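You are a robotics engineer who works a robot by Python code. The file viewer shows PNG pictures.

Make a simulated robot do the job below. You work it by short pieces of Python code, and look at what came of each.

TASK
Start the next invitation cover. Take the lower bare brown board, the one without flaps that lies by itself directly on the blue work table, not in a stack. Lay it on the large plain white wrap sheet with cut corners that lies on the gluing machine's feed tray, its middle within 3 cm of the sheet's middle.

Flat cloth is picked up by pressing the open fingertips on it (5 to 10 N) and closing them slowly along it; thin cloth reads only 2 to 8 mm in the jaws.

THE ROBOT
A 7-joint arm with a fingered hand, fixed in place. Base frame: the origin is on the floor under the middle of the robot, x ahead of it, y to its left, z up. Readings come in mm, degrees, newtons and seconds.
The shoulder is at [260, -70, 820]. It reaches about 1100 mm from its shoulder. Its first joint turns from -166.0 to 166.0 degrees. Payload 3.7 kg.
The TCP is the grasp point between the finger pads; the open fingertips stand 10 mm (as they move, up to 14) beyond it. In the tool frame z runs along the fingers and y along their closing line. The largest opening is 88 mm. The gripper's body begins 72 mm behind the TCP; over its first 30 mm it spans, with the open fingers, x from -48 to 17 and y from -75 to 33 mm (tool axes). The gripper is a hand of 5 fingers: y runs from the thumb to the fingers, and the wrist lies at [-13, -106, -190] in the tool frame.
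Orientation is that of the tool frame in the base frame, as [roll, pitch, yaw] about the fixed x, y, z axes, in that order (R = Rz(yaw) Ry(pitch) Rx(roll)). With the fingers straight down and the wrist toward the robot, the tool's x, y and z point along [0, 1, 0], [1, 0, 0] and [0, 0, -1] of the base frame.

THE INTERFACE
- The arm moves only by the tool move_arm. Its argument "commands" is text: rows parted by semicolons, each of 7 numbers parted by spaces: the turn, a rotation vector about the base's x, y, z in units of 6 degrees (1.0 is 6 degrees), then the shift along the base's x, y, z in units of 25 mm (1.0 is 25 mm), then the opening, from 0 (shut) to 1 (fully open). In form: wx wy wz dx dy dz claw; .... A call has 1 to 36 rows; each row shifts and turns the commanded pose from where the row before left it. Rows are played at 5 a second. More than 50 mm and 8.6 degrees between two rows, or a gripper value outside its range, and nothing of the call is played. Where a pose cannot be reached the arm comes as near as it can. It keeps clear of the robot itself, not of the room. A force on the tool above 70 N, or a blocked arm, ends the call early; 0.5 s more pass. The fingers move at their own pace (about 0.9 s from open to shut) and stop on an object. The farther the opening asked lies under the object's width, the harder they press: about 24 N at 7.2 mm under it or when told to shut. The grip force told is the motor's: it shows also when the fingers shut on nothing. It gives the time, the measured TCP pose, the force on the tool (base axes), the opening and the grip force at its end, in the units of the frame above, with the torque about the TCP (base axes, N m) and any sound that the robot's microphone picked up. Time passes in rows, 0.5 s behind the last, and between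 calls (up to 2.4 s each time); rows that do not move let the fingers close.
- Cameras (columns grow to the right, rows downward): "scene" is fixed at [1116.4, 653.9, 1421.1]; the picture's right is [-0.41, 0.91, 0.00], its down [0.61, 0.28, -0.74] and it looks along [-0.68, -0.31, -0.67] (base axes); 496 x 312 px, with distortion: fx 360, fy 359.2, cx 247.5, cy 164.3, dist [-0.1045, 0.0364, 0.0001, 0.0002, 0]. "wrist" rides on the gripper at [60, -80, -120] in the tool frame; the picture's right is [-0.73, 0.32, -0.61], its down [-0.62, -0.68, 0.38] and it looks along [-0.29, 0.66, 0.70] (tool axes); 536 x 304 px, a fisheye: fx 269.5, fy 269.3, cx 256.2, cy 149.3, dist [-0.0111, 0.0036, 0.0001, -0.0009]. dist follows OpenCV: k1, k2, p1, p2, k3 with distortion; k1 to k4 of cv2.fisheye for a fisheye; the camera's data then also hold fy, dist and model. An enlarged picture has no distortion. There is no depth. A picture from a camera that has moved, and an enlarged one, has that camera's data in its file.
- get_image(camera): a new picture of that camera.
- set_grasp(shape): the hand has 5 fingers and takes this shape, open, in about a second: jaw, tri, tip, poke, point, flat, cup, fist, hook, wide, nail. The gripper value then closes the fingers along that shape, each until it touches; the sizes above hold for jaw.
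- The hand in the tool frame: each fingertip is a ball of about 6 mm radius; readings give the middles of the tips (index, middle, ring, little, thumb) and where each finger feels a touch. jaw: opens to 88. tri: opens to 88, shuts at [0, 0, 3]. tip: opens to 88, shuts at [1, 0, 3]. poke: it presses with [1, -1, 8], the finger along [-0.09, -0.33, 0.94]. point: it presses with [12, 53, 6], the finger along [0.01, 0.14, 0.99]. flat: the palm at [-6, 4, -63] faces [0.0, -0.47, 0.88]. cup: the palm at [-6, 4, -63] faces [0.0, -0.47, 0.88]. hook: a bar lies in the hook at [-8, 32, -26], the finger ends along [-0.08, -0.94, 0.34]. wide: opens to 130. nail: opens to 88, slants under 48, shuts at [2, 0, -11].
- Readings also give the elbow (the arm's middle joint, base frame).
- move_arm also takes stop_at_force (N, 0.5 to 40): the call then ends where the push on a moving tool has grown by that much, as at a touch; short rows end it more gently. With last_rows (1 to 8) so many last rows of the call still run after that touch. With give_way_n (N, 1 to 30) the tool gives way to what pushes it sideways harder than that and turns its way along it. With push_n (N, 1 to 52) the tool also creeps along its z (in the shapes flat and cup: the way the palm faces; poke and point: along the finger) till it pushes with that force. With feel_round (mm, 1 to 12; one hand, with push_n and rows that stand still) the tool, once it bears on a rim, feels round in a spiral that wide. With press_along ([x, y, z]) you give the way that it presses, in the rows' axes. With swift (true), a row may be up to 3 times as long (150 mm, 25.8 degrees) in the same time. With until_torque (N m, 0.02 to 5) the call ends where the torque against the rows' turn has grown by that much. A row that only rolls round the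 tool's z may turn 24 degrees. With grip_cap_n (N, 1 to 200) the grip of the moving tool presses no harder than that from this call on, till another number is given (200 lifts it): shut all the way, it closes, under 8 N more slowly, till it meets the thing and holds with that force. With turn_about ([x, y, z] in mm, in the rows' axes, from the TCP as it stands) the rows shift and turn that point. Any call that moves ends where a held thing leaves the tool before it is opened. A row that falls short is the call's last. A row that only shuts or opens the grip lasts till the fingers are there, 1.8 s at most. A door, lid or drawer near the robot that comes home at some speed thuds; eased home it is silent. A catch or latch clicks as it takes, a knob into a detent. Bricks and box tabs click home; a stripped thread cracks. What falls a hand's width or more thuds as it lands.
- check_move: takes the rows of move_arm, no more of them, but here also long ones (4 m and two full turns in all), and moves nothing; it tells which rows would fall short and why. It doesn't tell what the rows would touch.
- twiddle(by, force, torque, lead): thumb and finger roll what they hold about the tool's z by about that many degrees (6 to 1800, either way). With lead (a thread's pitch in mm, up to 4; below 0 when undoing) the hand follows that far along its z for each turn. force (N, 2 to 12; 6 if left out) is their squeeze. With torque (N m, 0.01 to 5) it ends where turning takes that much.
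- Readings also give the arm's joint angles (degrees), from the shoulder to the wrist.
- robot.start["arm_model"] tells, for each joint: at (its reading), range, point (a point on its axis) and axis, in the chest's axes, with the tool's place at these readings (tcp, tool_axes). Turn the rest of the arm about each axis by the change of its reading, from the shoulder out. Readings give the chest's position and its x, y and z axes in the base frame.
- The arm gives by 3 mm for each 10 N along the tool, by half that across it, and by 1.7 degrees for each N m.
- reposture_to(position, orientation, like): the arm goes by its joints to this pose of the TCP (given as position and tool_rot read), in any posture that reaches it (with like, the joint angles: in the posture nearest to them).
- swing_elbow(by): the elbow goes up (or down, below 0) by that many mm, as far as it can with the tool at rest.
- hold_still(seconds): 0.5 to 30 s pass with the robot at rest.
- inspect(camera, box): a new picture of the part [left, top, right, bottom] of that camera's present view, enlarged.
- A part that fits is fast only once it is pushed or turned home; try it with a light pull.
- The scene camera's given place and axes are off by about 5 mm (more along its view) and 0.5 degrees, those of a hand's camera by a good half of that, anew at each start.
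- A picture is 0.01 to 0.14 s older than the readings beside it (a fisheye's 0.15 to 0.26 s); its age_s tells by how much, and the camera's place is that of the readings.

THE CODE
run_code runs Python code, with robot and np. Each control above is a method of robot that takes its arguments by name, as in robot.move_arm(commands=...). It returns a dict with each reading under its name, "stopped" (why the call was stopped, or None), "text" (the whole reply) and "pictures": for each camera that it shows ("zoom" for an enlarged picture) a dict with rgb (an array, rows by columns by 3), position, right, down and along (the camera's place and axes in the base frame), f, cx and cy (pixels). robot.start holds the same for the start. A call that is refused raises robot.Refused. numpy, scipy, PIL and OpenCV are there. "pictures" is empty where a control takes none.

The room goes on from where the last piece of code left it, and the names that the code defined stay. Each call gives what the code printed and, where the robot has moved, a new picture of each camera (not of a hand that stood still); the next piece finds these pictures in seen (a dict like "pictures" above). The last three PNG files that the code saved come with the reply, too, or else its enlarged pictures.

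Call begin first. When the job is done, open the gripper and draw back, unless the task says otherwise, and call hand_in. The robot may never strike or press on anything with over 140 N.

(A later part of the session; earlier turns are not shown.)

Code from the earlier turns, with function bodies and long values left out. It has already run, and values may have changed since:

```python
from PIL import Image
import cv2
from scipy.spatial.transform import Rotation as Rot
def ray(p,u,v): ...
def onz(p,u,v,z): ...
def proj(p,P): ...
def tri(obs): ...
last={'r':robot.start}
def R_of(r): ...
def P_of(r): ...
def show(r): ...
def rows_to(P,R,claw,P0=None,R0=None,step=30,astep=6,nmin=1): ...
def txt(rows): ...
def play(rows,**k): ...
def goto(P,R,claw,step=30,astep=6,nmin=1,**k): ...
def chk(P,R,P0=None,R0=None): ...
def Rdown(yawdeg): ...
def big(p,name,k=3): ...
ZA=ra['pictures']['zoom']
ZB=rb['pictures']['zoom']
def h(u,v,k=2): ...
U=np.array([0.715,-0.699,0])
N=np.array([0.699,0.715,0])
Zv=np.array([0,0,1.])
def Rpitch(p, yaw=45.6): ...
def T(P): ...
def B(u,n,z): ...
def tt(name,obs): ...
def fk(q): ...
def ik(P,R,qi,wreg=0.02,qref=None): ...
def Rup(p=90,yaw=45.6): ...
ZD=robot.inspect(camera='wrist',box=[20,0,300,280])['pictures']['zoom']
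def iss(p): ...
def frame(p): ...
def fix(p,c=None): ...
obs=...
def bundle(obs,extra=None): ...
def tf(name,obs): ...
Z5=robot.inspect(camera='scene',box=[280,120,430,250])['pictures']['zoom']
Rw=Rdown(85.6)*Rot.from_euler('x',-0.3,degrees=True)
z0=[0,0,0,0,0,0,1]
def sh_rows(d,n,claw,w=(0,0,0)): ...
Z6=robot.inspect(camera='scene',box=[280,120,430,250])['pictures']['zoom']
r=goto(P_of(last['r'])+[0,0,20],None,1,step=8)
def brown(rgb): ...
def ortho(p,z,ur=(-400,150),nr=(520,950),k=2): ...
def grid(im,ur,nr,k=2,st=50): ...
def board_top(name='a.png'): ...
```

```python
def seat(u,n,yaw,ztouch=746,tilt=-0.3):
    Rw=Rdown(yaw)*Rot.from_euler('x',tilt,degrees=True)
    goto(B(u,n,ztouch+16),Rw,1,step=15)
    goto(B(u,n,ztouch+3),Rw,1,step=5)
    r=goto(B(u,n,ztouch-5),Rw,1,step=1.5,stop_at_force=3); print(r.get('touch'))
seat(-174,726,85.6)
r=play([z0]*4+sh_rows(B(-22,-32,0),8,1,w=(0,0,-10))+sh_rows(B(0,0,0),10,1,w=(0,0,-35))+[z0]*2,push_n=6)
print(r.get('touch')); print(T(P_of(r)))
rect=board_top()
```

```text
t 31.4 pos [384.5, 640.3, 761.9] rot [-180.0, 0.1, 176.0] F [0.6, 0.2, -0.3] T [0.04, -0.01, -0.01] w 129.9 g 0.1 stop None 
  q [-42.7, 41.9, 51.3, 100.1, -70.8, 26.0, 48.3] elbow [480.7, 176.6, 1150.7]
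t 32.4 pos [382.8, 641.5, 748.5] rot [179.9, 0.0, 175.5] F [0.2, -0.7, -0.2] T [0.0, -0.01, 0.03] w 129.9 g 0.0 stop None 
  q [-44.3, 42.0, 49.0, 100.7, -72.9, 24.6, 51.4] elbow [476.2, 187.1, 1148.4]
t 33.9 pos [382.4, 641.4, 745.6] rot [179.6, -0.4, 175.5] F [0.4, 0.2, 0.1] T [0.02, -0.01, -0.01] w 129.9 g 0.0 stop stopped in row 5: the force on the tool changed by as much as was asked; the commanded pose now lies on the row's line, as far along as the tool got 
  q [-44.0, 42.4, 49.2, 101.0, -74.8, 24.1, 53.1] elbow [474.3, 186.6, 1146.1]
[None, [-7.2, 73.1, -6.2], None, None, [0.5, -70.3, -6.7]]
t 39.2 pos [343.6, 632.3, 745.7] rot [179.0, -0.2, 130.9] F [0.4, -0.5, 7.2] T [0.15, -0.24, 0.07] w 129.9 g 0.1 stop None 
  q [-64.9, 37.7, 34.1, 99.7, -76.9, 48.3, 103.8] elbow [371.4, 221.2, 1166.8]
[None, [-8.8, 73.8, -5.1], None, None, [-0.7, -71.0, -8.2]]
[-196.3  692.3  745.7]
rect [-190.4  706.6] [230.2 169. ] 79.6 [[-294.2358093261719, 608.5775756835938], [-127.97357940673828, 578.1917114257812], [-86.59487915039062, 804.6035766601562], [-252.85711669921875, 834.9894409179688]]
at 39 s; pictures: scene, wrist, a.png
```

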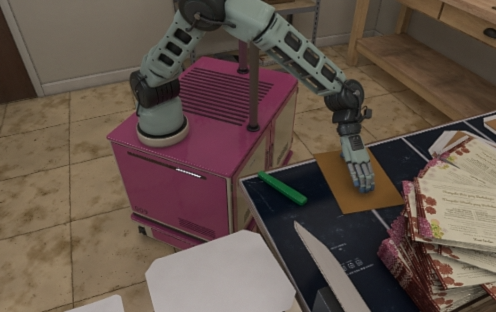

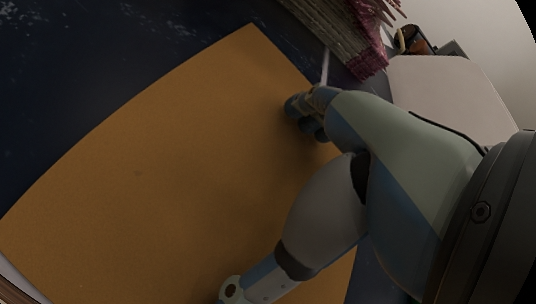

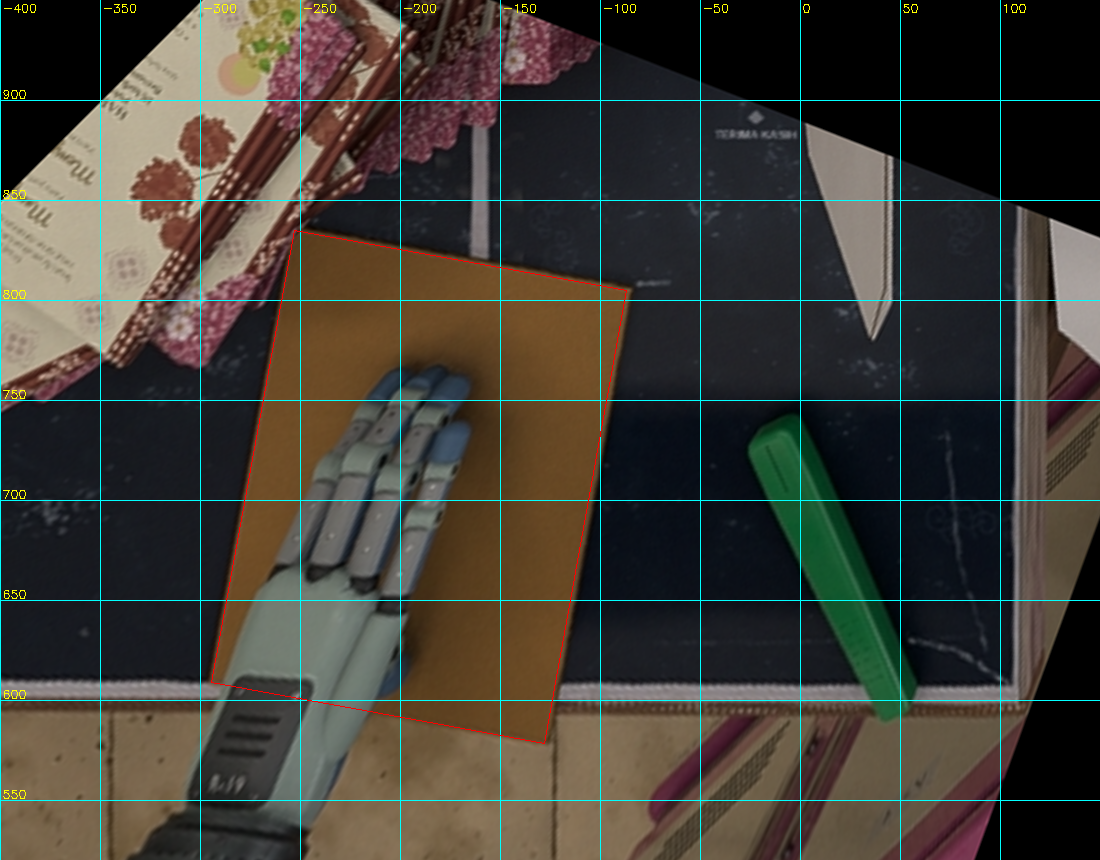

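```python
r=goto(P_of(last['r'])+[0,0,45],None,1,step=10)
r=robot.set_grasp(shape='jaw'); last['r']=r
r=goto(B(-116,772,785),Rdown(55),0.15,step=12)
print(r['fingertips'])
r=goto(B(-116,772,767),Rdown(55),0.15,step=6)
r=goto(B(-116,772,755),Rdown(55),0.15,step=1.5,stop_at_force=3); print(r.get('touch'))
```

```text
t 40.6 pos [343.6, 633.6, 787.7] rot [179.6, -0.2, 130.4] F [0.0, -0.2, 0.2] T [0.0, 0.0, 0.07] w 129.8 g 0.1 stop None 
  q [-63.6, 35.0, 36.0, 97.8, -71.5, 50.3, 98.0] elbow [369.8, 207.2, 1185.0]
t 43.9 pos [457.0, 633.7, 785.2] rot [179.9, 0.0, 145.2] F [0.5, 0.4, 0.0] T [-0.01, -0.02, 0.01] w 15.0 g 0.1 stop None 
  q [-49.0, 36.3, 39.2, 97.4, -71.4, 35.7, 75.1] elbow [437.7, 176.3, 1172.6]
[[4.8, 11.5, 2.3], [-8.7, 13.2, 3.1], [-23.2, 13.2, -0.1], [-36.2, 15.2, -10.1], [-0.2, -12.8, 2.7]]
t 45.2 pos [456.5, 632.6, 768.1] rot [179.9, 0.0, 145.1] F [-0.2, 0.8, 1.0] T [-0.03, 0.01, 0.0] w 15.0 g 0.1 stop None 
  q [-50.0, 37.0, 37.6, 98.4, -73.9, 34.3, 78.1] elbow [439.9, 179.8, 1171.6]
t 46.9 pos [457.2, 632.0, 762.9] rot [179.8, -0.1, 145.1] F [-0.1, -0.6, 1.8] T [0.02, -0.02, -0.02] w 14.8 g 0.1 stop stopped in row 6: the force on the tool changed by as much as was asked; the commanded pose now lies on the row's line, as far along as the tool got 
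  q [-50.5, 37.3, 36.9, 98.6, -74.7, 33.8, 79.1] elbow [439.1, 185.7, 1167.2]
[[7.9, 12.9, 10.0], [-5.7, 10.3, 10.1], None, None, None]
at 47 s; pictures: scene, wrist
```

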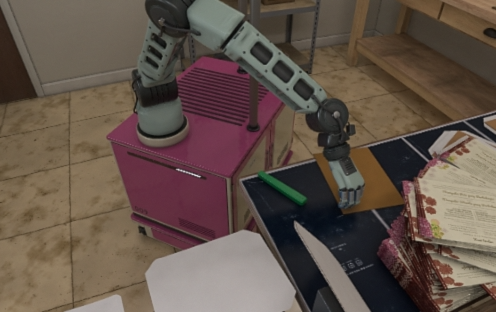

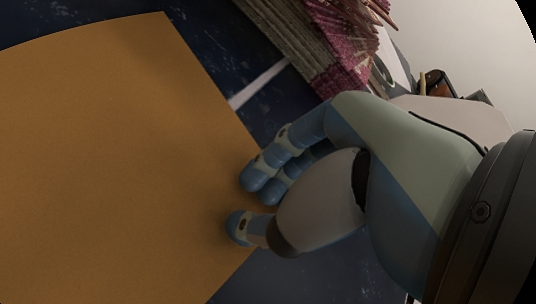

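```python
def zr(c,n=1): return [[0,0,0,0,0,0,c]]*n
r=play(zr(.15,4)+sh_rows(B(12,-65,0),20,.15,w=(0,0,-15))+zr(.15,2),push_n=6)
print(r.get('touch'),r.get('mean force')); print(T(P_of(r)))
rect=board_top()
```

```text
t 52.6 pos [419.1, 579.9, 762.5] rot [-180.0, -0.1, 130.0] F [0.6, 1.2, 4.6] T [-0.03, 0.07, -0.04] w 14.4 g 0.0 stop None 
  q [-56.4, 31.3, 32.7, 107.0, -75.1, 41.0, 99.6] elbow [392.5, 167.0, 1200.8]
[None, None, None, None, [2.7, -16.6, 10.1]] [0.67, 1.61, 6.1]
[-105.7  707.6  762.5]
rect [-189.8  703.9] [231.5 168.7] 79.7 [[-293.5360107421875, 605.052001953125], [-127.56800079345703, 574.8759765625], [-86.1519775390625, 802.6639404296875], [-252.1199951171875, 832.8399658203125]]
at 53 s; pictures: scene, wrist, a.png
```

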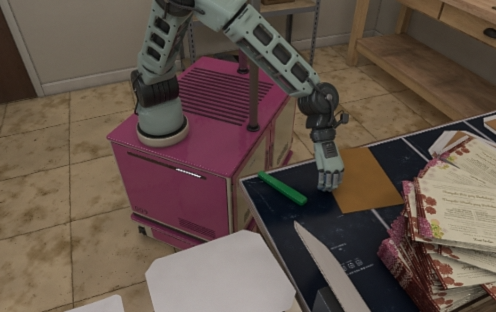

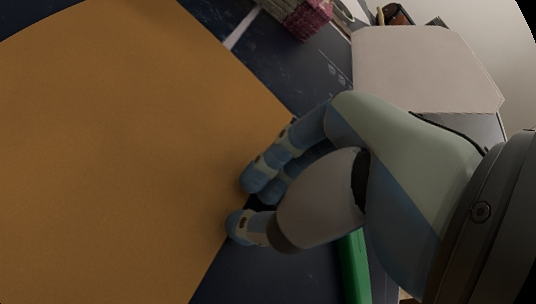

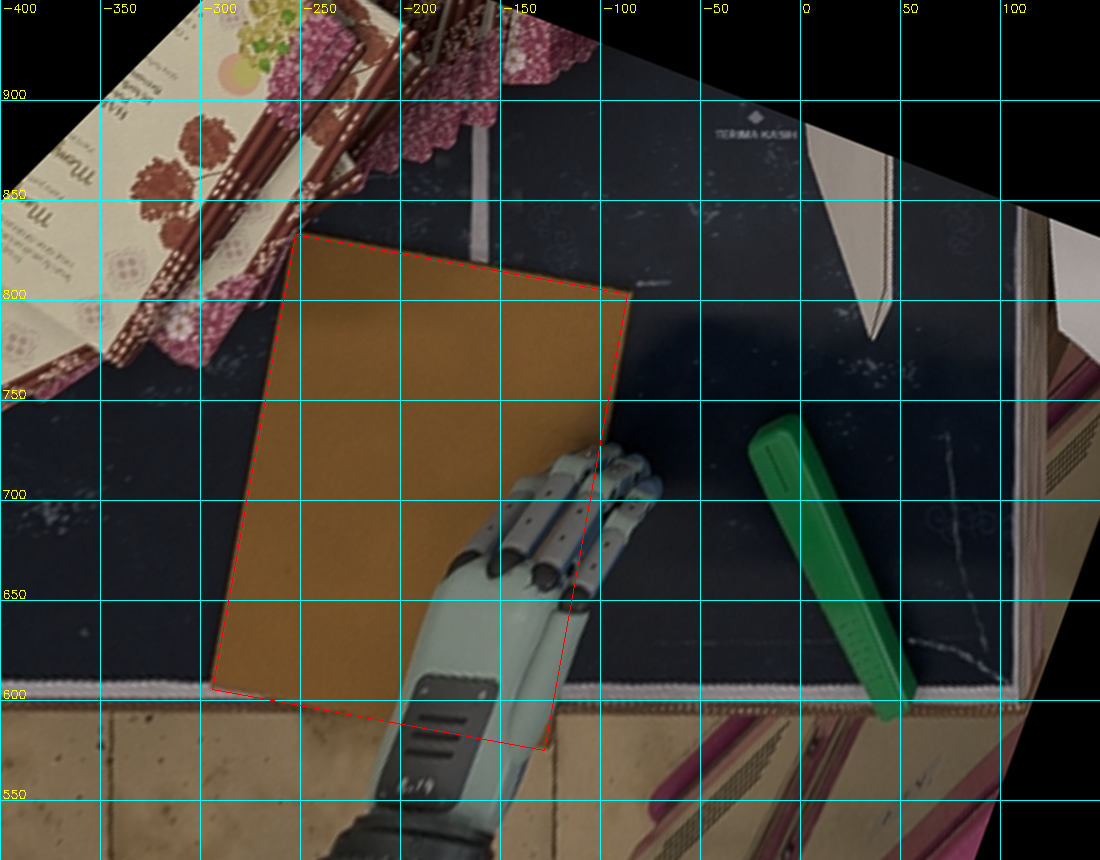

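```python
r=goto(P_of(last['r'])+[0,0,40],None,.15,step=10)
r=goto(B(-190,660,830),Rdown(50),.15,step=15)
r=robot.set_grasp(shape='flat'); last['r']=r; print(r['text'])
Z=robot.inspect(camera='scene',box=[280,70,420,200])['pictures']['zoom']; big(Z,'a.png',3)
```

```text
t 53.8 pos [419.3, 578.7, 799.5] rot [-180.0, 0.0, 130.0] F [0.8, -0.7, -0.3] T [-0.01, 0.0, 0.0] w 12.1 g 0.0 stop None 
  q [-55.0, 28.6, 34.7, 105.4, -69.7, 42.8, 93.6] elbow [387.7, 150.6, 1214.4]
t 55.7 pos [325.6, 604.0, 830.7] rot [-179.8, 0.3, 139.8] F [0.0, 0.2, -0.4] T [0.01, -0.02, -0.01] w 12.1 g 0.0 stop None 
  q [-60.1, 28.4, 39.0, 102.1, -66.4, 45.3, 87.1] elbow [361.9, 158.6, 1216.9]
time: 56.6
position: [326.0, 604.1, 830.7]
tool_rot: [-179.8, 0.3, 139.8]
contact_force: [0.3, 0.0, 0.4]
ft_torque: [0.01, -0.02, -0.04]
width: 0.3
grip_force: 0.0
shape: flat
fingertips: [[9.3, 77.1, -16.2], [-9.2, 85.8, -13.0], [-27.0, 75.8, -14.1], [-45.3, 58.8, -24.8], [37.8, 45.9, -38.9]]
joint angles: [-60.0, 28.4, 39.0, 102.1, -66.3, 45.3, 87.1]
elbow: [361.9, 158.6, 1216.9]
chest position: [259.4, 0.1, 819.1]
chest axes: [[1.0, 0.0, -0.0008], [0.0, 1.0, -0.0008], [0.0008, 0.0008, 1.0]]
at 57 s; pictures: scene, wrist, a.png
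```

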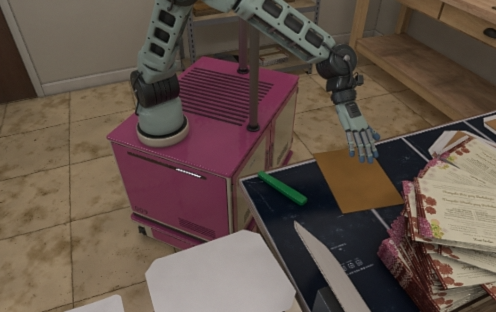

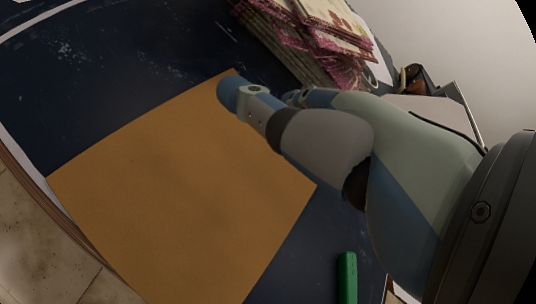

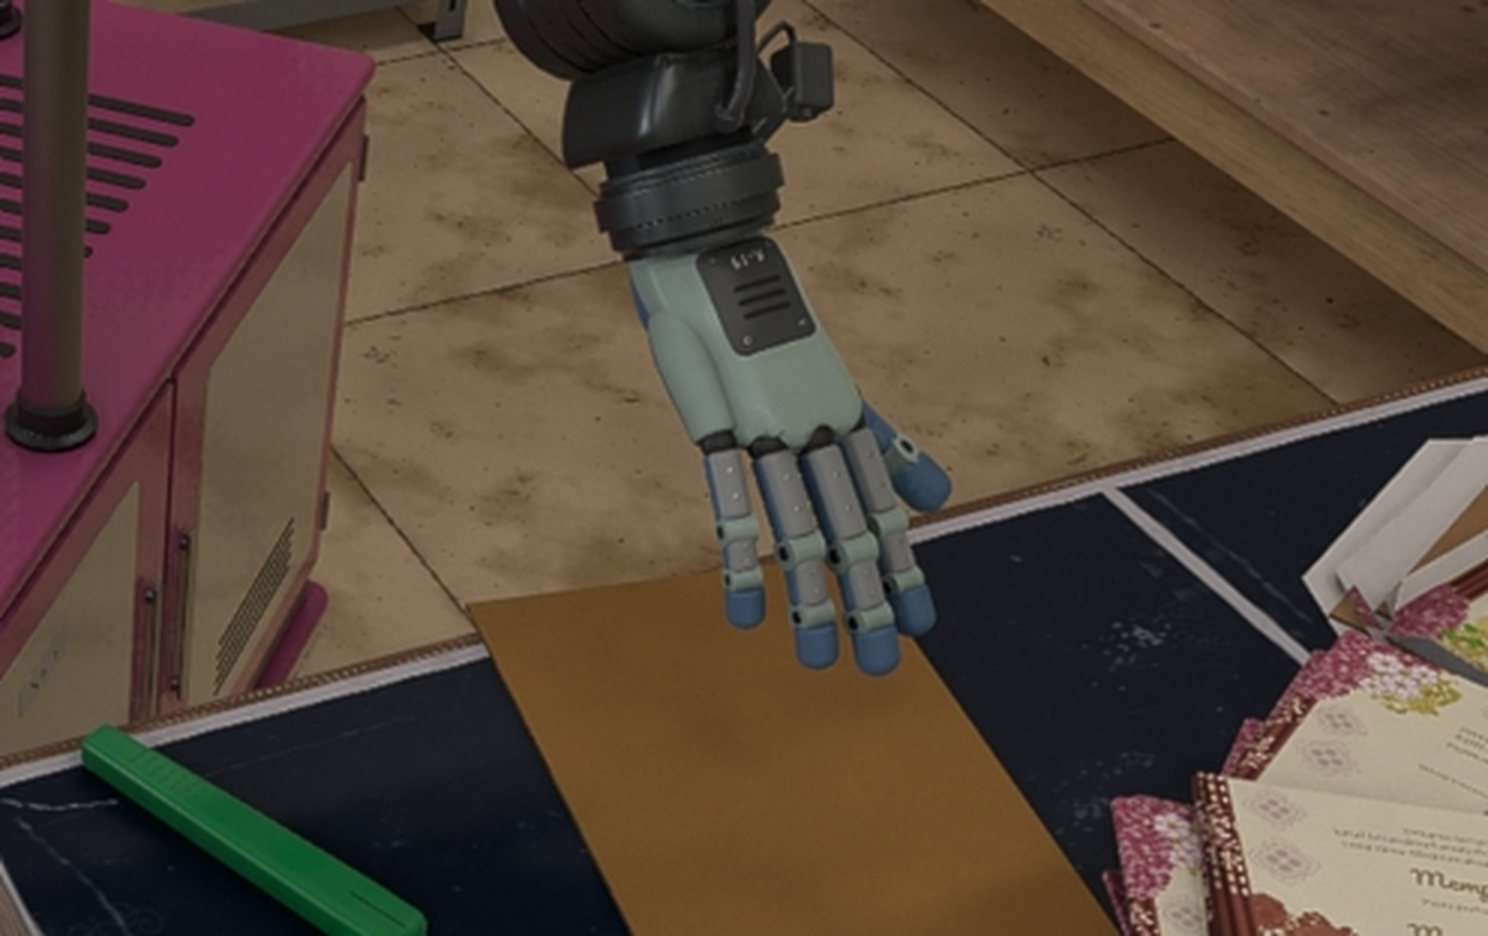

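```python
Rf=Rpitch(8,50)
def tcp_for(tipB,R,tip): return tipB-R.apply(tip)
tipM=np.array([-18,81,-13.5])
Pt=tcp_for(B(-122,772,759),Rf,tipM); print(T(Pt))
r=goto(Pt+[0,0,30],Rf,1,step=15)
r=goto(Pt+[0,0,7],Rf,1,step=6)
r=goto(Pt+[0,0,-7],Rf,1,step=1.5,stop_at_force=3); print(r.get('touch'),r['fingertips'])
```

```text
[-134.   692.4  734.4]
t 58.4 pos [389.2, 590.6, 764.5] rot [172.2, -0.2, 140.0] F [0.7, 0.0, -0.2] T [-0.01, 0.01, 0.01] w 0.3 g 0.1 stop None 
  q [-60.1, 29.7, 31.0, 111.7, -92.5, 36.7, 110.7] elbow [372.7, 165.9, 1205.8]
t 59.6 pos [387.2, 588.0, 741.5] rot [171.7, 0.0, 140.0] F [0.1, 0.1, -0.3] T [0.03, -0.03, 0.01] w 80.4 g 0.0 stop None 
  q [-60.9, 31.6, 30.2, 112.7, -97.5, 37.3, 115.7] elbow [374.1, 181.3, 1195.3]
t 61.9 pos [388.9, 588.1, 727.9] rot [171.7, 0.0, 140.0] F [-0.5, 0.1, 0.8] T [0.07, -0.04, 0.0] w 80.4 g 0.1 stop None 
  q [-61.2, 32.9, 29.8, 113.1, -100.0, 37.7, 118.2] elbow [380.7, 186.5, 1190.4]
[None, [-8.4, 89.3, -12.5], None, None, None] [[10.2, 80.9, -20.7], [-9.4, 90.3, -17.7], [-26.8, 82.7, -20.4], [-45.5, 62.6, -30.7], [34.1, 47.4, -39.4]]
at 62 s; pictures: scene, wrist
```

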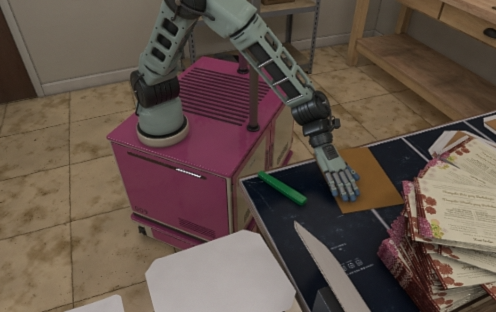

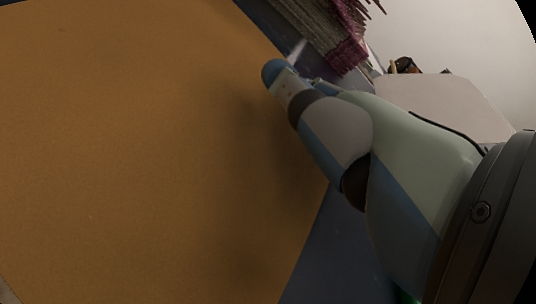

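```python
r=play(zr(1,5)+sh_rows(B(5,-45,0),15,1)+zr(1,2),push_n=5,press_along=[0,0,-1])
print(r.get('touch'),r.get('mean force')); print(T(P_of(r)))
rect=board_top()
```

```text
t 66.5 pos [361.9, 553.3, 726.2] rot [171.0, 0.1, 140.0] F [1.1, 2.0, 5.5] T [0.26, -0.29, -0.01] w 80.4 g 0.0 stop None 
  q [-62.2, 30.2, 31.1, 119.4, -103.3, 40.0, 125.2] elbow [367.4, 172.6, 1204.5]
[None, [-8.4, 89.0, -12.9], None, None, None] [1.32, 1.88, 4.81]
[-128.   648.6  726.2]
rect [-187.9  663.7] [230.  168.5] 77.5 [[-295.0697021484375, 569.6159057617188], [-130.57623291015625, 533.1560668945312], [-80.79815673828125, 757.7361450195312], [-245.2916259765625, 794.1959838867188]]
at 67 s; pictures: scene, wrist, a.png
```

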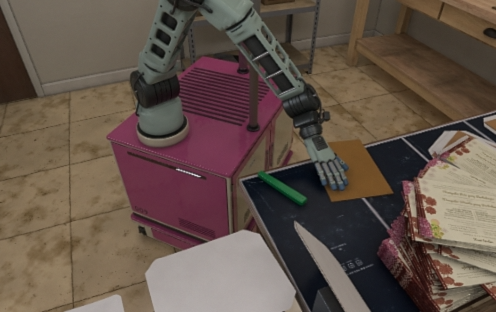

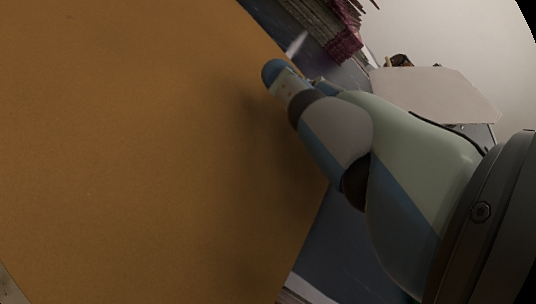

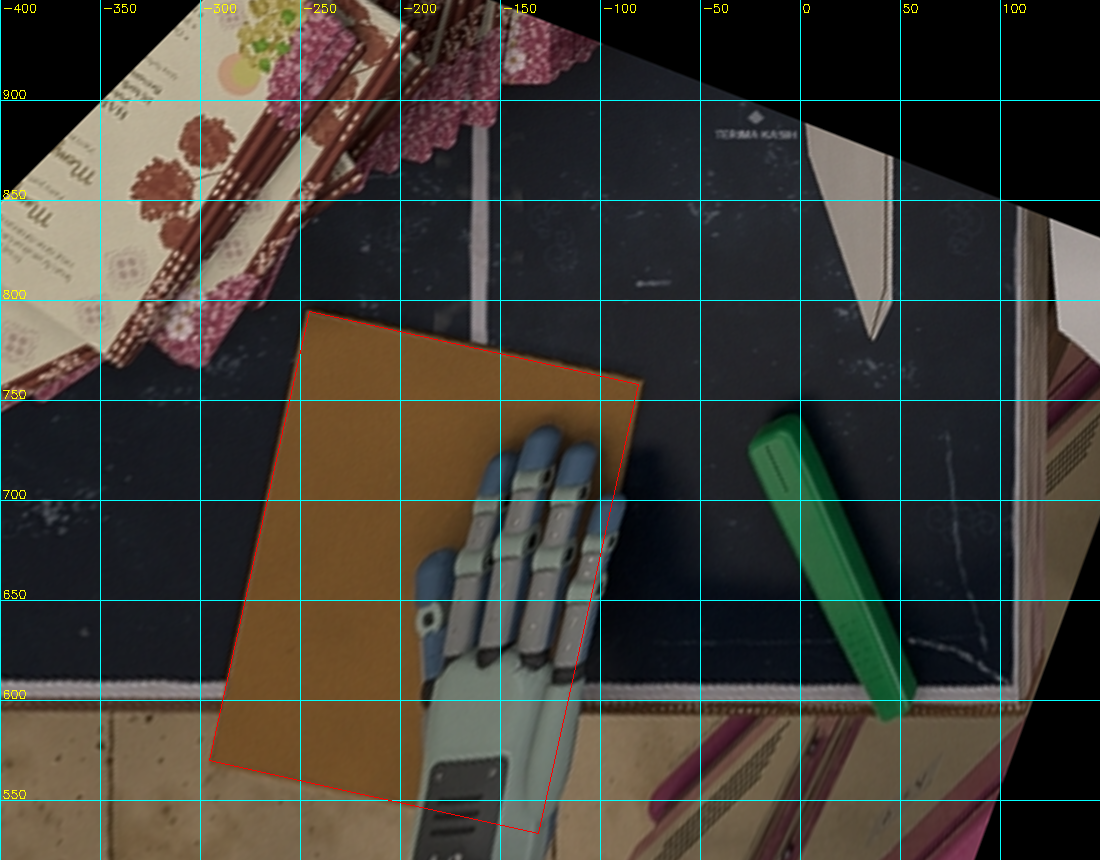

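```python
r=goto(P_of(last['r'])+[0,0,30],None,1,step=8)
r=goto(B(-150,560,880),Rdown(50),1,step=20)
r=robot.set_grasp(shape='jaw'); last['r']=r
def Rroll(a,yaw):
    y=np.radians(yaw); ax=np.array([np.cos(y),np.sin(y),-1])/np.sqrt(2)
    return Rot.from_rotvec(ax*a,degrees=True)*Rdown(yaw)
print((Rroll(-180,50)*Rup(90,50).inv()).magnitude())
rows=[];Pp=P_of(last['r']);Rp=R_of(last['r'])
for a,P in ((-90,B(-140,560,900)),(-180,B(-150,560,920))):
    rows+=rows_to(P,Rroll(a,50),1,Pp,Rp,astep=7); Pp=P;Rp=Rroll(a,50)
print(len(rows)); print(robot.check_move(commands=txt(rows))['text'])
q=np.array(last['r']['joint angles'])
for a,P in ((-45,B(-145,560,890)),(-90,B(-140,560,900)),(-135,B(-145,560,910)),(-180,B(-150,560,920))):
    q,e=ik(P,Rroll(a,50),q); print(q,e,'cam',T(P+Rroll(a,50).apply([60,-80,-120])))
for P,yaw in ((B(-150,500,800),60),(B(-100,510,752),85),(B(-145,562,752),85),(B(-200,562,760),48),(B(-270,562,752),8),(B(-180,565,752),45),(B(50,560,850),45),(B(256,735,760),45)):
    q,e=ik(P,Rup(90,yaw),q); print(q,round(e,1),fk(q)[2][3])
```

```text
t 67.8 pos [359.4, 553.6, 752.2] rot [172.0, 0.0, 139.9] F [-0.5, -0.5, 0.1] T [0.02, -0.01, -0.01] w 80.4 g 0.0 stop None 
  q [-61.3, 27.3, 32.0, 118.3, -96.3, 38.3, 118.3] elbow [357.8, 156.3, 1215.5]
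t 69.8 pos [284.5, 504.8, 880.7] rot [179.9, 0.2, 140.2] F [-0.5, 0.6, -0.2] T [-0.01, -0.01, 0.03] w 80.4 g 0.0 stop None 
  q [-56.6, 12.9, 43.0, 114.8, -57.1, 42.8, 86.0] elbow [311.9, 61.7, 1266.3]
3.040470972244059e-16
26
every row is in reach
fingertips at the last pose, as now bent (base frame): [[291.0, 503.0, 870.0], [280.0, 512.0, 869.0], [268.0, 519.0, 869.0], [247.0, 516.0, 872.0], [287.0, 504.0, 970.0]]
[-58.9  17.1  46.4 110.6 -62.4  54.3  46.8] 0.005504877904941779 cam [-198.4  439.7  974.1]
[-61.4  18.8  48.5 112.  -70.8  60.   11.2] 0.003999192576871818 cam [-157.4  415.8  957.6]
[-61.9  18.2  50.2 116.9 -79.2  59.8 -24.2] 0.003988729420858752 cam [-111.7  417.9  965.9]
[-58.2  13.9  51.5 123.  -84.9  52.  -63.2] 0.006013538530127208 cam [ -81.   444.8 1000. ]
[ -62.9   24.2   52.4  137.  -108.1   56.9  -40.4] 0.0 [ 328.7  136.6 1234.1]
[ -53.8   22.8   42.1  144.  -151.5   37.1  -29.6] 32.8 [ 361.7  116.1 1237.1]
[ -54.4   27.7   40.9  139.4 -154.4   39.5  -30.7] 0.0 [ 380.6  145.3 1217.7]
[ -72.4   36.7   43.3  121.8 -102.8   65.5  -41.7] 0.0 [ 324.9  228.2 1174.8]
[-85.9  53.3  40.8  87.5 -77.2  94.5 -37.9] 0.0 [ 261.6  324.3 1072.3]
[ -68.9   38.7   46.6  123.1 -103.3   69.2  -40. ] 0.0 [ 345.2  234.2 1165.3]
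[ -60.6    2.4   25.8  144.  -104.7   34.2  -44.2] 12.7 [ 272.7  -11.1 1283.7]
[ -14.2   26.9   35.4  135.2 -161.    33.4  -27.4] 0.0 [ 488.9   13.  1219.8]
at 71 s; pictures: scene, wrist
```

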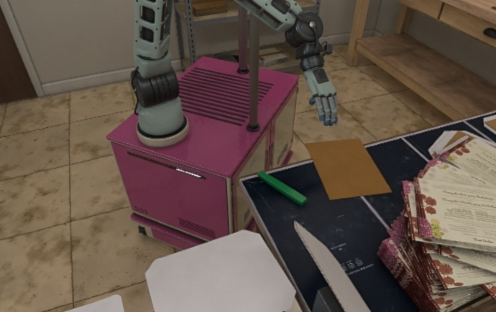

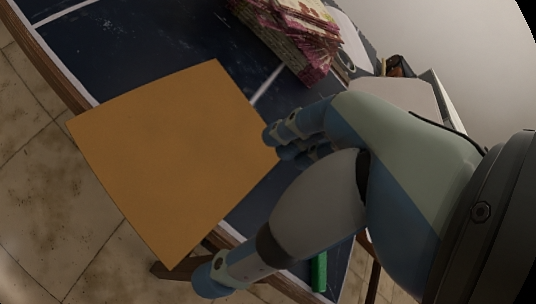

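```python
r=play(rows)
r=robot.hold_still(seconds=0.5); last['r']=r
W6=robot.get_image(camera='wrist')['pictures']['wrist']; big(W6,'a.png')
```

```text
t 76.7 pos [284.7, 504.8, 920.8] rot [-90.2, -0.1, -40.1] F [0.5, -1.2, 0.4] T [-0.04, 0.01, 0.0] w 85.6 g 0.1 stop None 
  q [-56.0, 14.5, 54.1, 122.9, -84.8, 53.0, -63.6] elbow [307.8, 64.5, 1263.1]
at 77 s; pictures: scene, wrist, a.png
```

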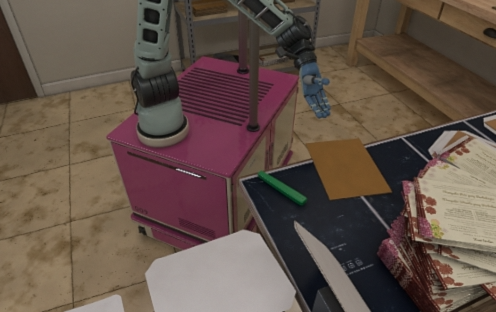

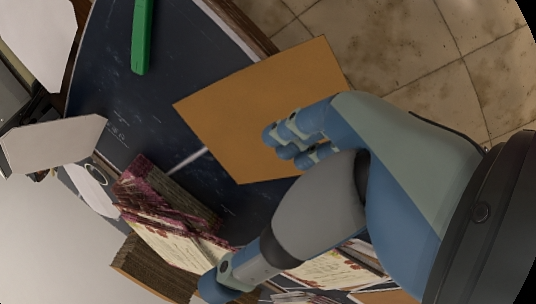

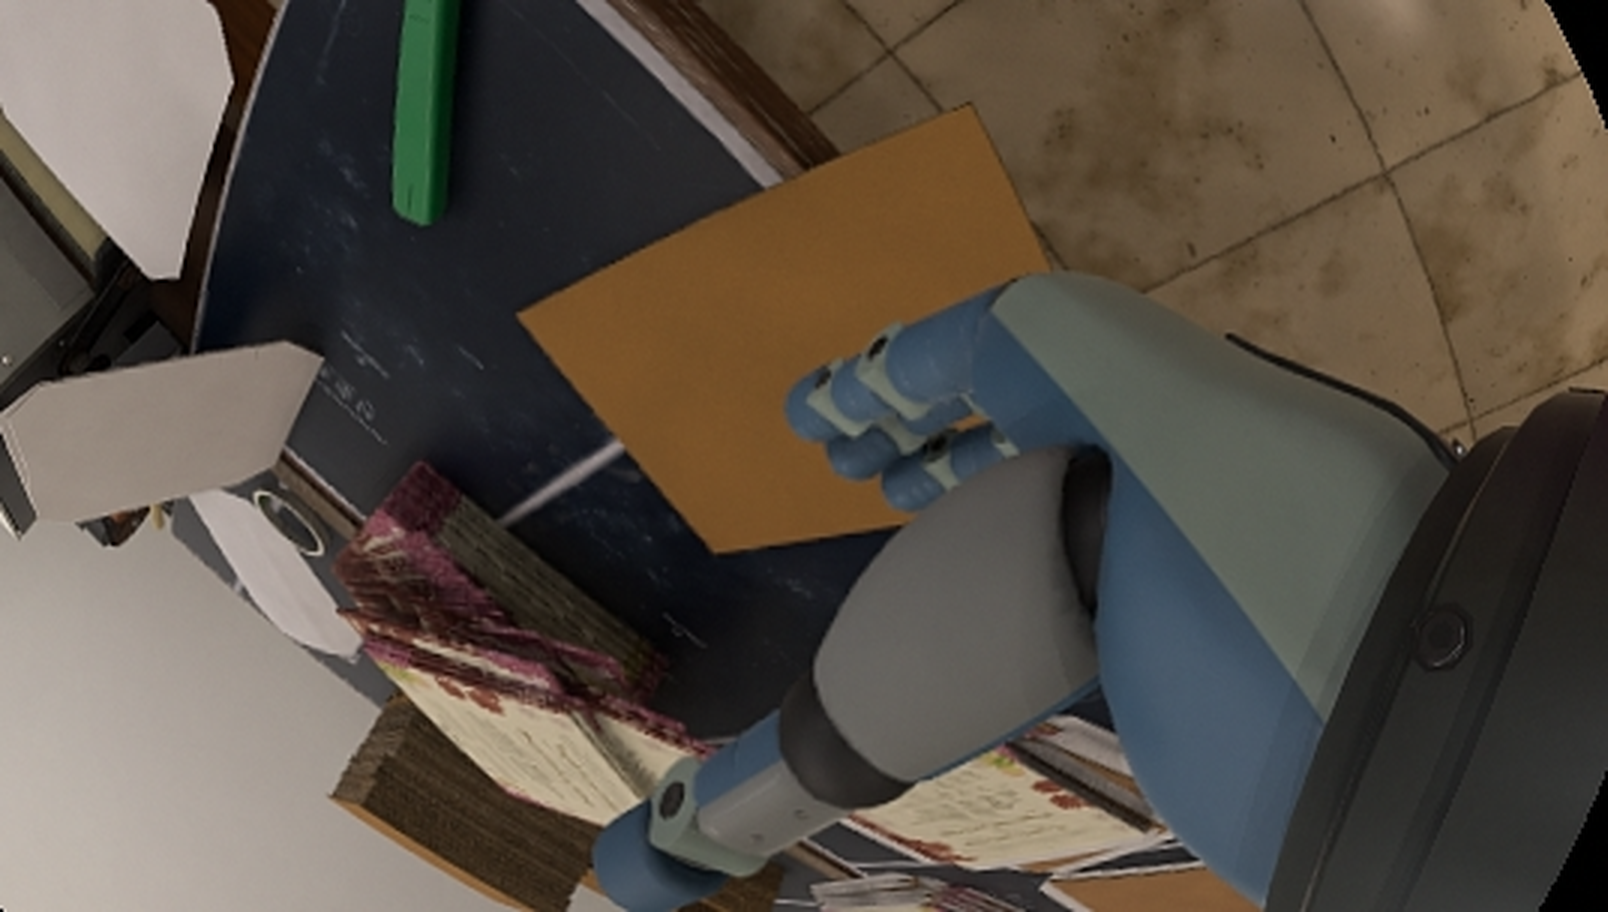

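```python
for q in [(972,102),(516,314),(715,553)]: print(T(onz(fix(W6),*h(*q,3),753)))
print('edge',[T(onz(fix(W6),*h(*q,3),751)) for q in [(779,180),(800,173),(838,155)]])
tf('tip',[(Z5,*h(306,712,3)),(W6,*h(323,357,3))])
tf('tip',[(Z5,*h(302,760,3)),(W6,*h(285,340,3))])
tf('tipB',[(ZB,*h(177,340)),(W6,*h(323,357,3))])
tf('tipB',[(ZB,*h(177,362)),(W6,*h(285,340,3))])
tf('tipB',[(ZB,*h(177,362)),(W6,*h(323,357,3))])
tf('top',[(ZB,*h(415,361)),(W6,*h(38,383,3))])
tf('top',[(ZB,*h(630,184)),(W6,*h(35,520,3))])
```

```text
[-130.7  526.5  753. ]
[-78.8 751.9 753. ]
[-245.7  789.6  753. ]
edge [array([-113. ,  600.7,  751. ]), array([-115.7,  592.4,  751. ]), array([-119. ,  576.5,  751. ])]
tip [ 16.2 812.5 793.5] [36.0, 36.0]
tip [ 34.4 831.  794.8] [29.3, 29.3]
tipB [ -0.2 920.4 749.1] [0.4, 0.4]
tipB [ 17.6 886.6 777. ] [0.2, 0.2]
tipB [  4.2 915.8 747. ] [6.6, 6.6]
top [105.5 889.4 902.8] [0.3, 0.3]
top [ 111.8 1093.   936.6] [3.9, 3.9]
at 77 s; pictures: none, as the robot has not moved
```

```python
Z7=robot.inspect(camera='scene',box=[280,120,430,215])['pictures']['zoom']; big(Z7,'a.png',3)
ZE=robot.inspect(camera='wrist',box=[140,10,370,200])['pictures']['zoom']; ZE['Rc']=frame(W6); big(ZE,'b.png',2)
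```

```text
at 77 s; pictures: a.png, b.png
```

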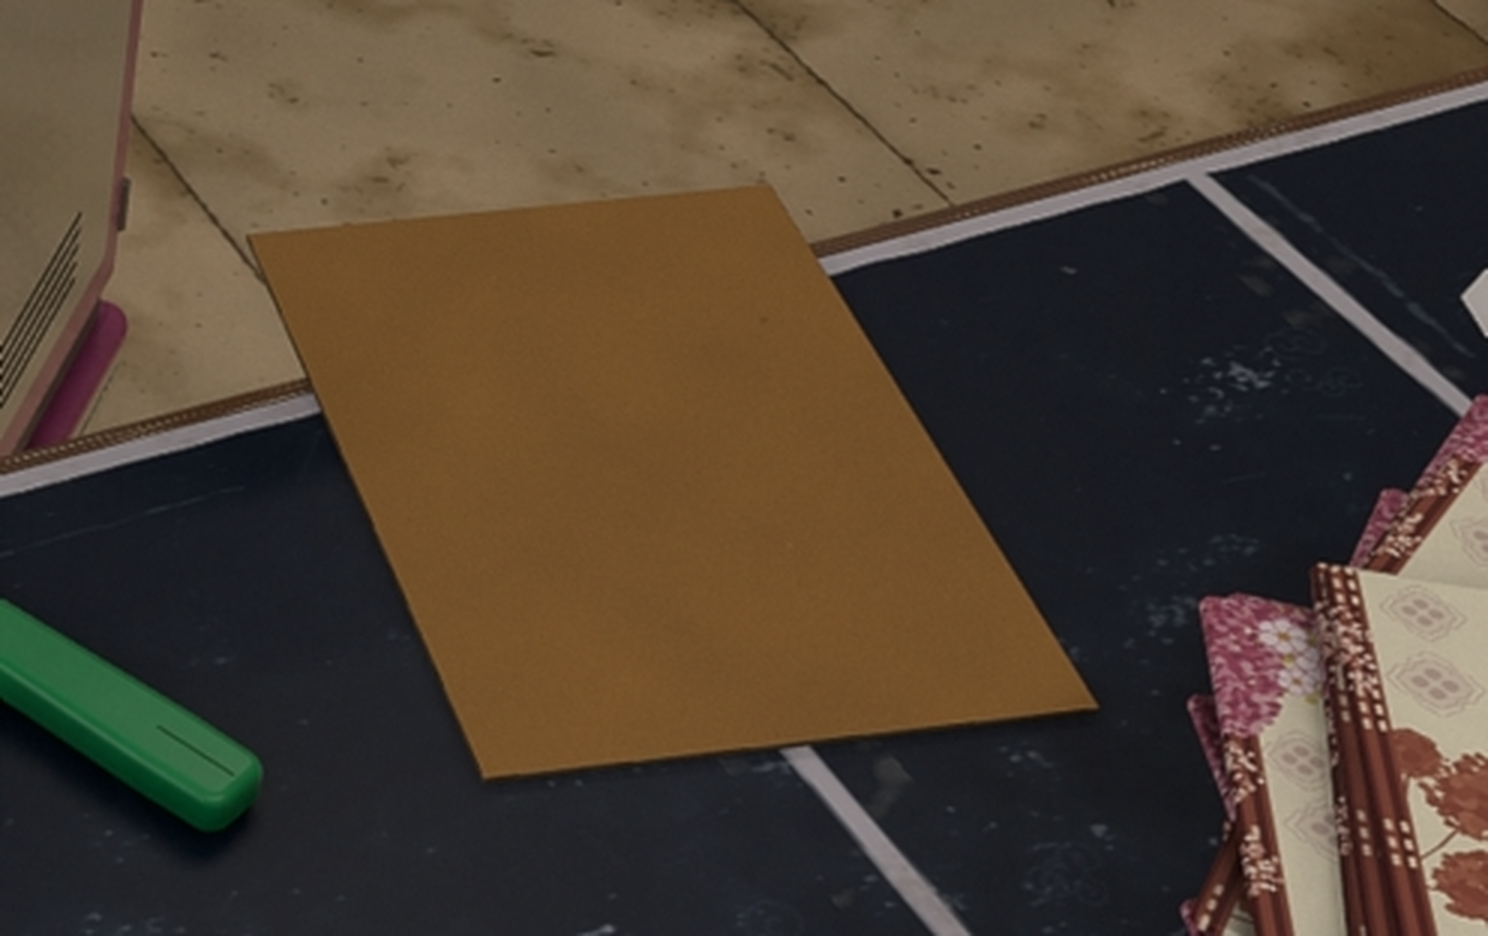

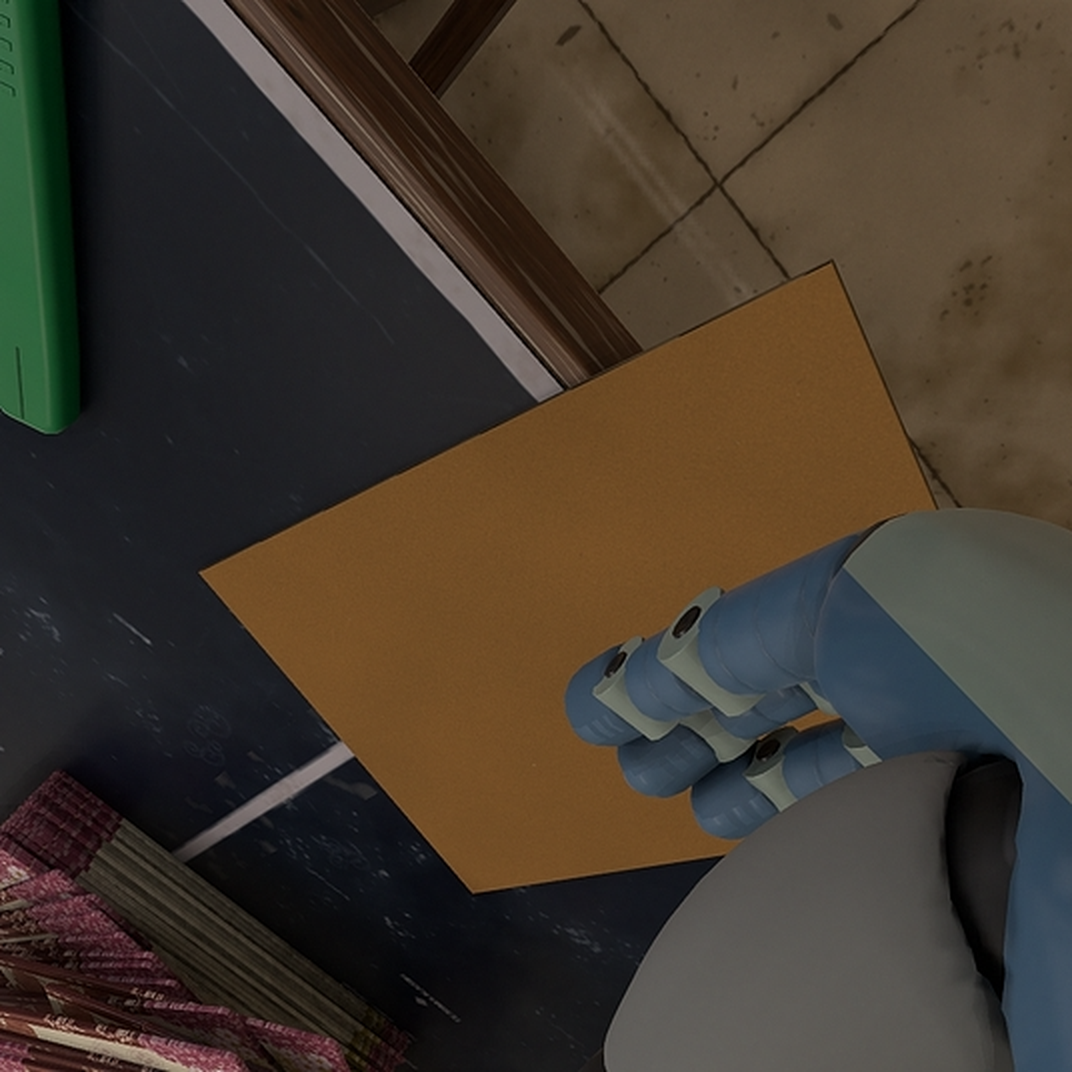

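```python
obs['c_nr']=[(Z7,*h(248,235,3)),(ZE,*h(832,263))]
obs['c_fr']=[(Z7,*h(484,778,3)),(ZE,*h(199,573))]
obs['c_fl']=[(Z7,*h(1098,707,3)),(ZE,*h(474,893))]
obs['stk'].append((ZE,*h(57,771)))
obs['tipB']=[(ZB,*h(177,340)),(W6,*h(323,357,3))]
obs['stkc']=[(Z7,*h(1203,598,3)),(ZA,*h(603,190)),(ZD,*h(838,390))]
X=bundle(obs,extra=lambda X:[(X[k][2]-753)/1.5 for k in('bnr','bnl','bfl','bfr','c_nr','c_fr','c_fl')])
print('edge',[T(onz(fix(Z7),*h(*q,3),751)) for q in [(305,379),(810,245),(1400,88)]],[T(onz(fix(ZE),*h(*q),751)) for q in [(565,388),(590,378),(640,352)]])
```

```text
[0.96, -2.35, -2.01, 0.31, 0.16, 0.04] [-3.85, 2.45, 4.72, 0.39, -0.13, 0.19] 10.64892627583243
bnr [-96.7 585.5 753.4] [0.8, 0.3, 0.6]
bnl [-268.   587.3  753. ] [0.8, 0.8]
bfl [-265.8  819.3  753. ] [0.4, 0.4]
bfr [-94.7 816.8 753.4] [0.4, 0.7, 0.6]
tc [106.5 597.4 747.9] [0.3, 0.3]
ln [126.5 781.4 747.3] [0.2, 0.4, 0.2]
lf [120.3 953.4 767.2] [0.2, 0.4, 0.3]
rn [394.6 791.6 745.5] [0.0, 0.3, 0.3]
mc [ 214.3 1078.2  941.4] [0.8, 0.8]
bb [ 132.1 1026.8  772.3] [0.2, 0.2]
line [-427.7  609.8  752. ] [0.1, 0.1]
stk [-94.4 938.3 748.2] [1.2, 1.5, 0.5]
c_nr [-131.4  527.1  753.1] [0.2, 0.2]
c_fr [-79.8 752.7 752.9] [0.2, 0.2]
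c_fl [-247.3  790.2  752.7] [0.1, 0.1]
tipB [ -0.2 919.1 750.2] [0.0, 0.0]
stkc [-236.9  822.8  826. ] [3.5, 1.5, 2.7]
edge [array([-115.3,  592. ,  751. ]), array([-293.9,  593.2,  751. ]), array([-525.1,  594.4,  751. ])] [array([-114.2,  598.6,  751. ]), array([-116.4,  591.2,  751. ]), array([-119.6,  576.1,  751. ])]
at 77 s; pictures: none, as the robot has not moved
```

```python
print('stack base left',T(onz(fix(ZE),*h(410,1035),751)))
chk(B(-170,495,752.5),Rup(90,60))
r=goto(B(-170,495,860),Rup(90,60),0.6,step=20)
r=goto(B(-170,495,752.5),Rup(90,60),0.6,step=12)
print(r['fingertips'])
def look(name='a.png',box=[250,90,420,215]):
    Z=robot.inspect(camera='scene',box=box)['pictures']['zoom']; big(Z,name,3); return Z
Z=look(); W=robot.get_image(camera='wrist')['pictures']['wrist']; Image.fromarray(W['rgb'][::-1,::-1]).resize((1608,912),Image.LANCZOS).save('b.png')
```

```text
stack base left [-315.5  925.6  751. ]
every row is in reach
fingertips at the last pose, as now bent (base frame): [[231.0, 472.0, 702.0], [219.0, 480.0, 702.0], [206.0, 484.0, 701.0], [186.0, 476.0, 704.0], [226.0, 473.0, 802.0]]
t 78.6 pos [225.9, 473.1, 861.1] rot [-89.8, -0.1, -30.0] F [-0.1, -0.8, -1.2] T [0.02, -0.01, 0.01] w 53.1 g 0.0 stop None 
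  q [-61.2, 17.1, 55.4, 132.5, -97.5, 52.3, -50.8] elbow [307.2, 89.3, 1258.9]
t 80.9 pos [224.1, 472.0, 751.3] rot [-89.8, -0.2, -29.9] F [0.1, 0.7, 0.8] T [-0.01, 0.01, -0.01] w 53.1 g 0.1 stop None 
  q [-68.9, 33.1, 48.9, 136.0, -113.0, 64.0, -35.2] elbow [331.1, 199.3, 1197.1]
[[4.8, 31.8, 3.2], [-9.2, 32.4, 2.1], [-22.9, 33.3, 0.0], [-36.5, 33.6, -10.2], [-0.2, -33.2, 3.4]]
at 81 s; pictures: scene, wrist, a.png, b.png
```

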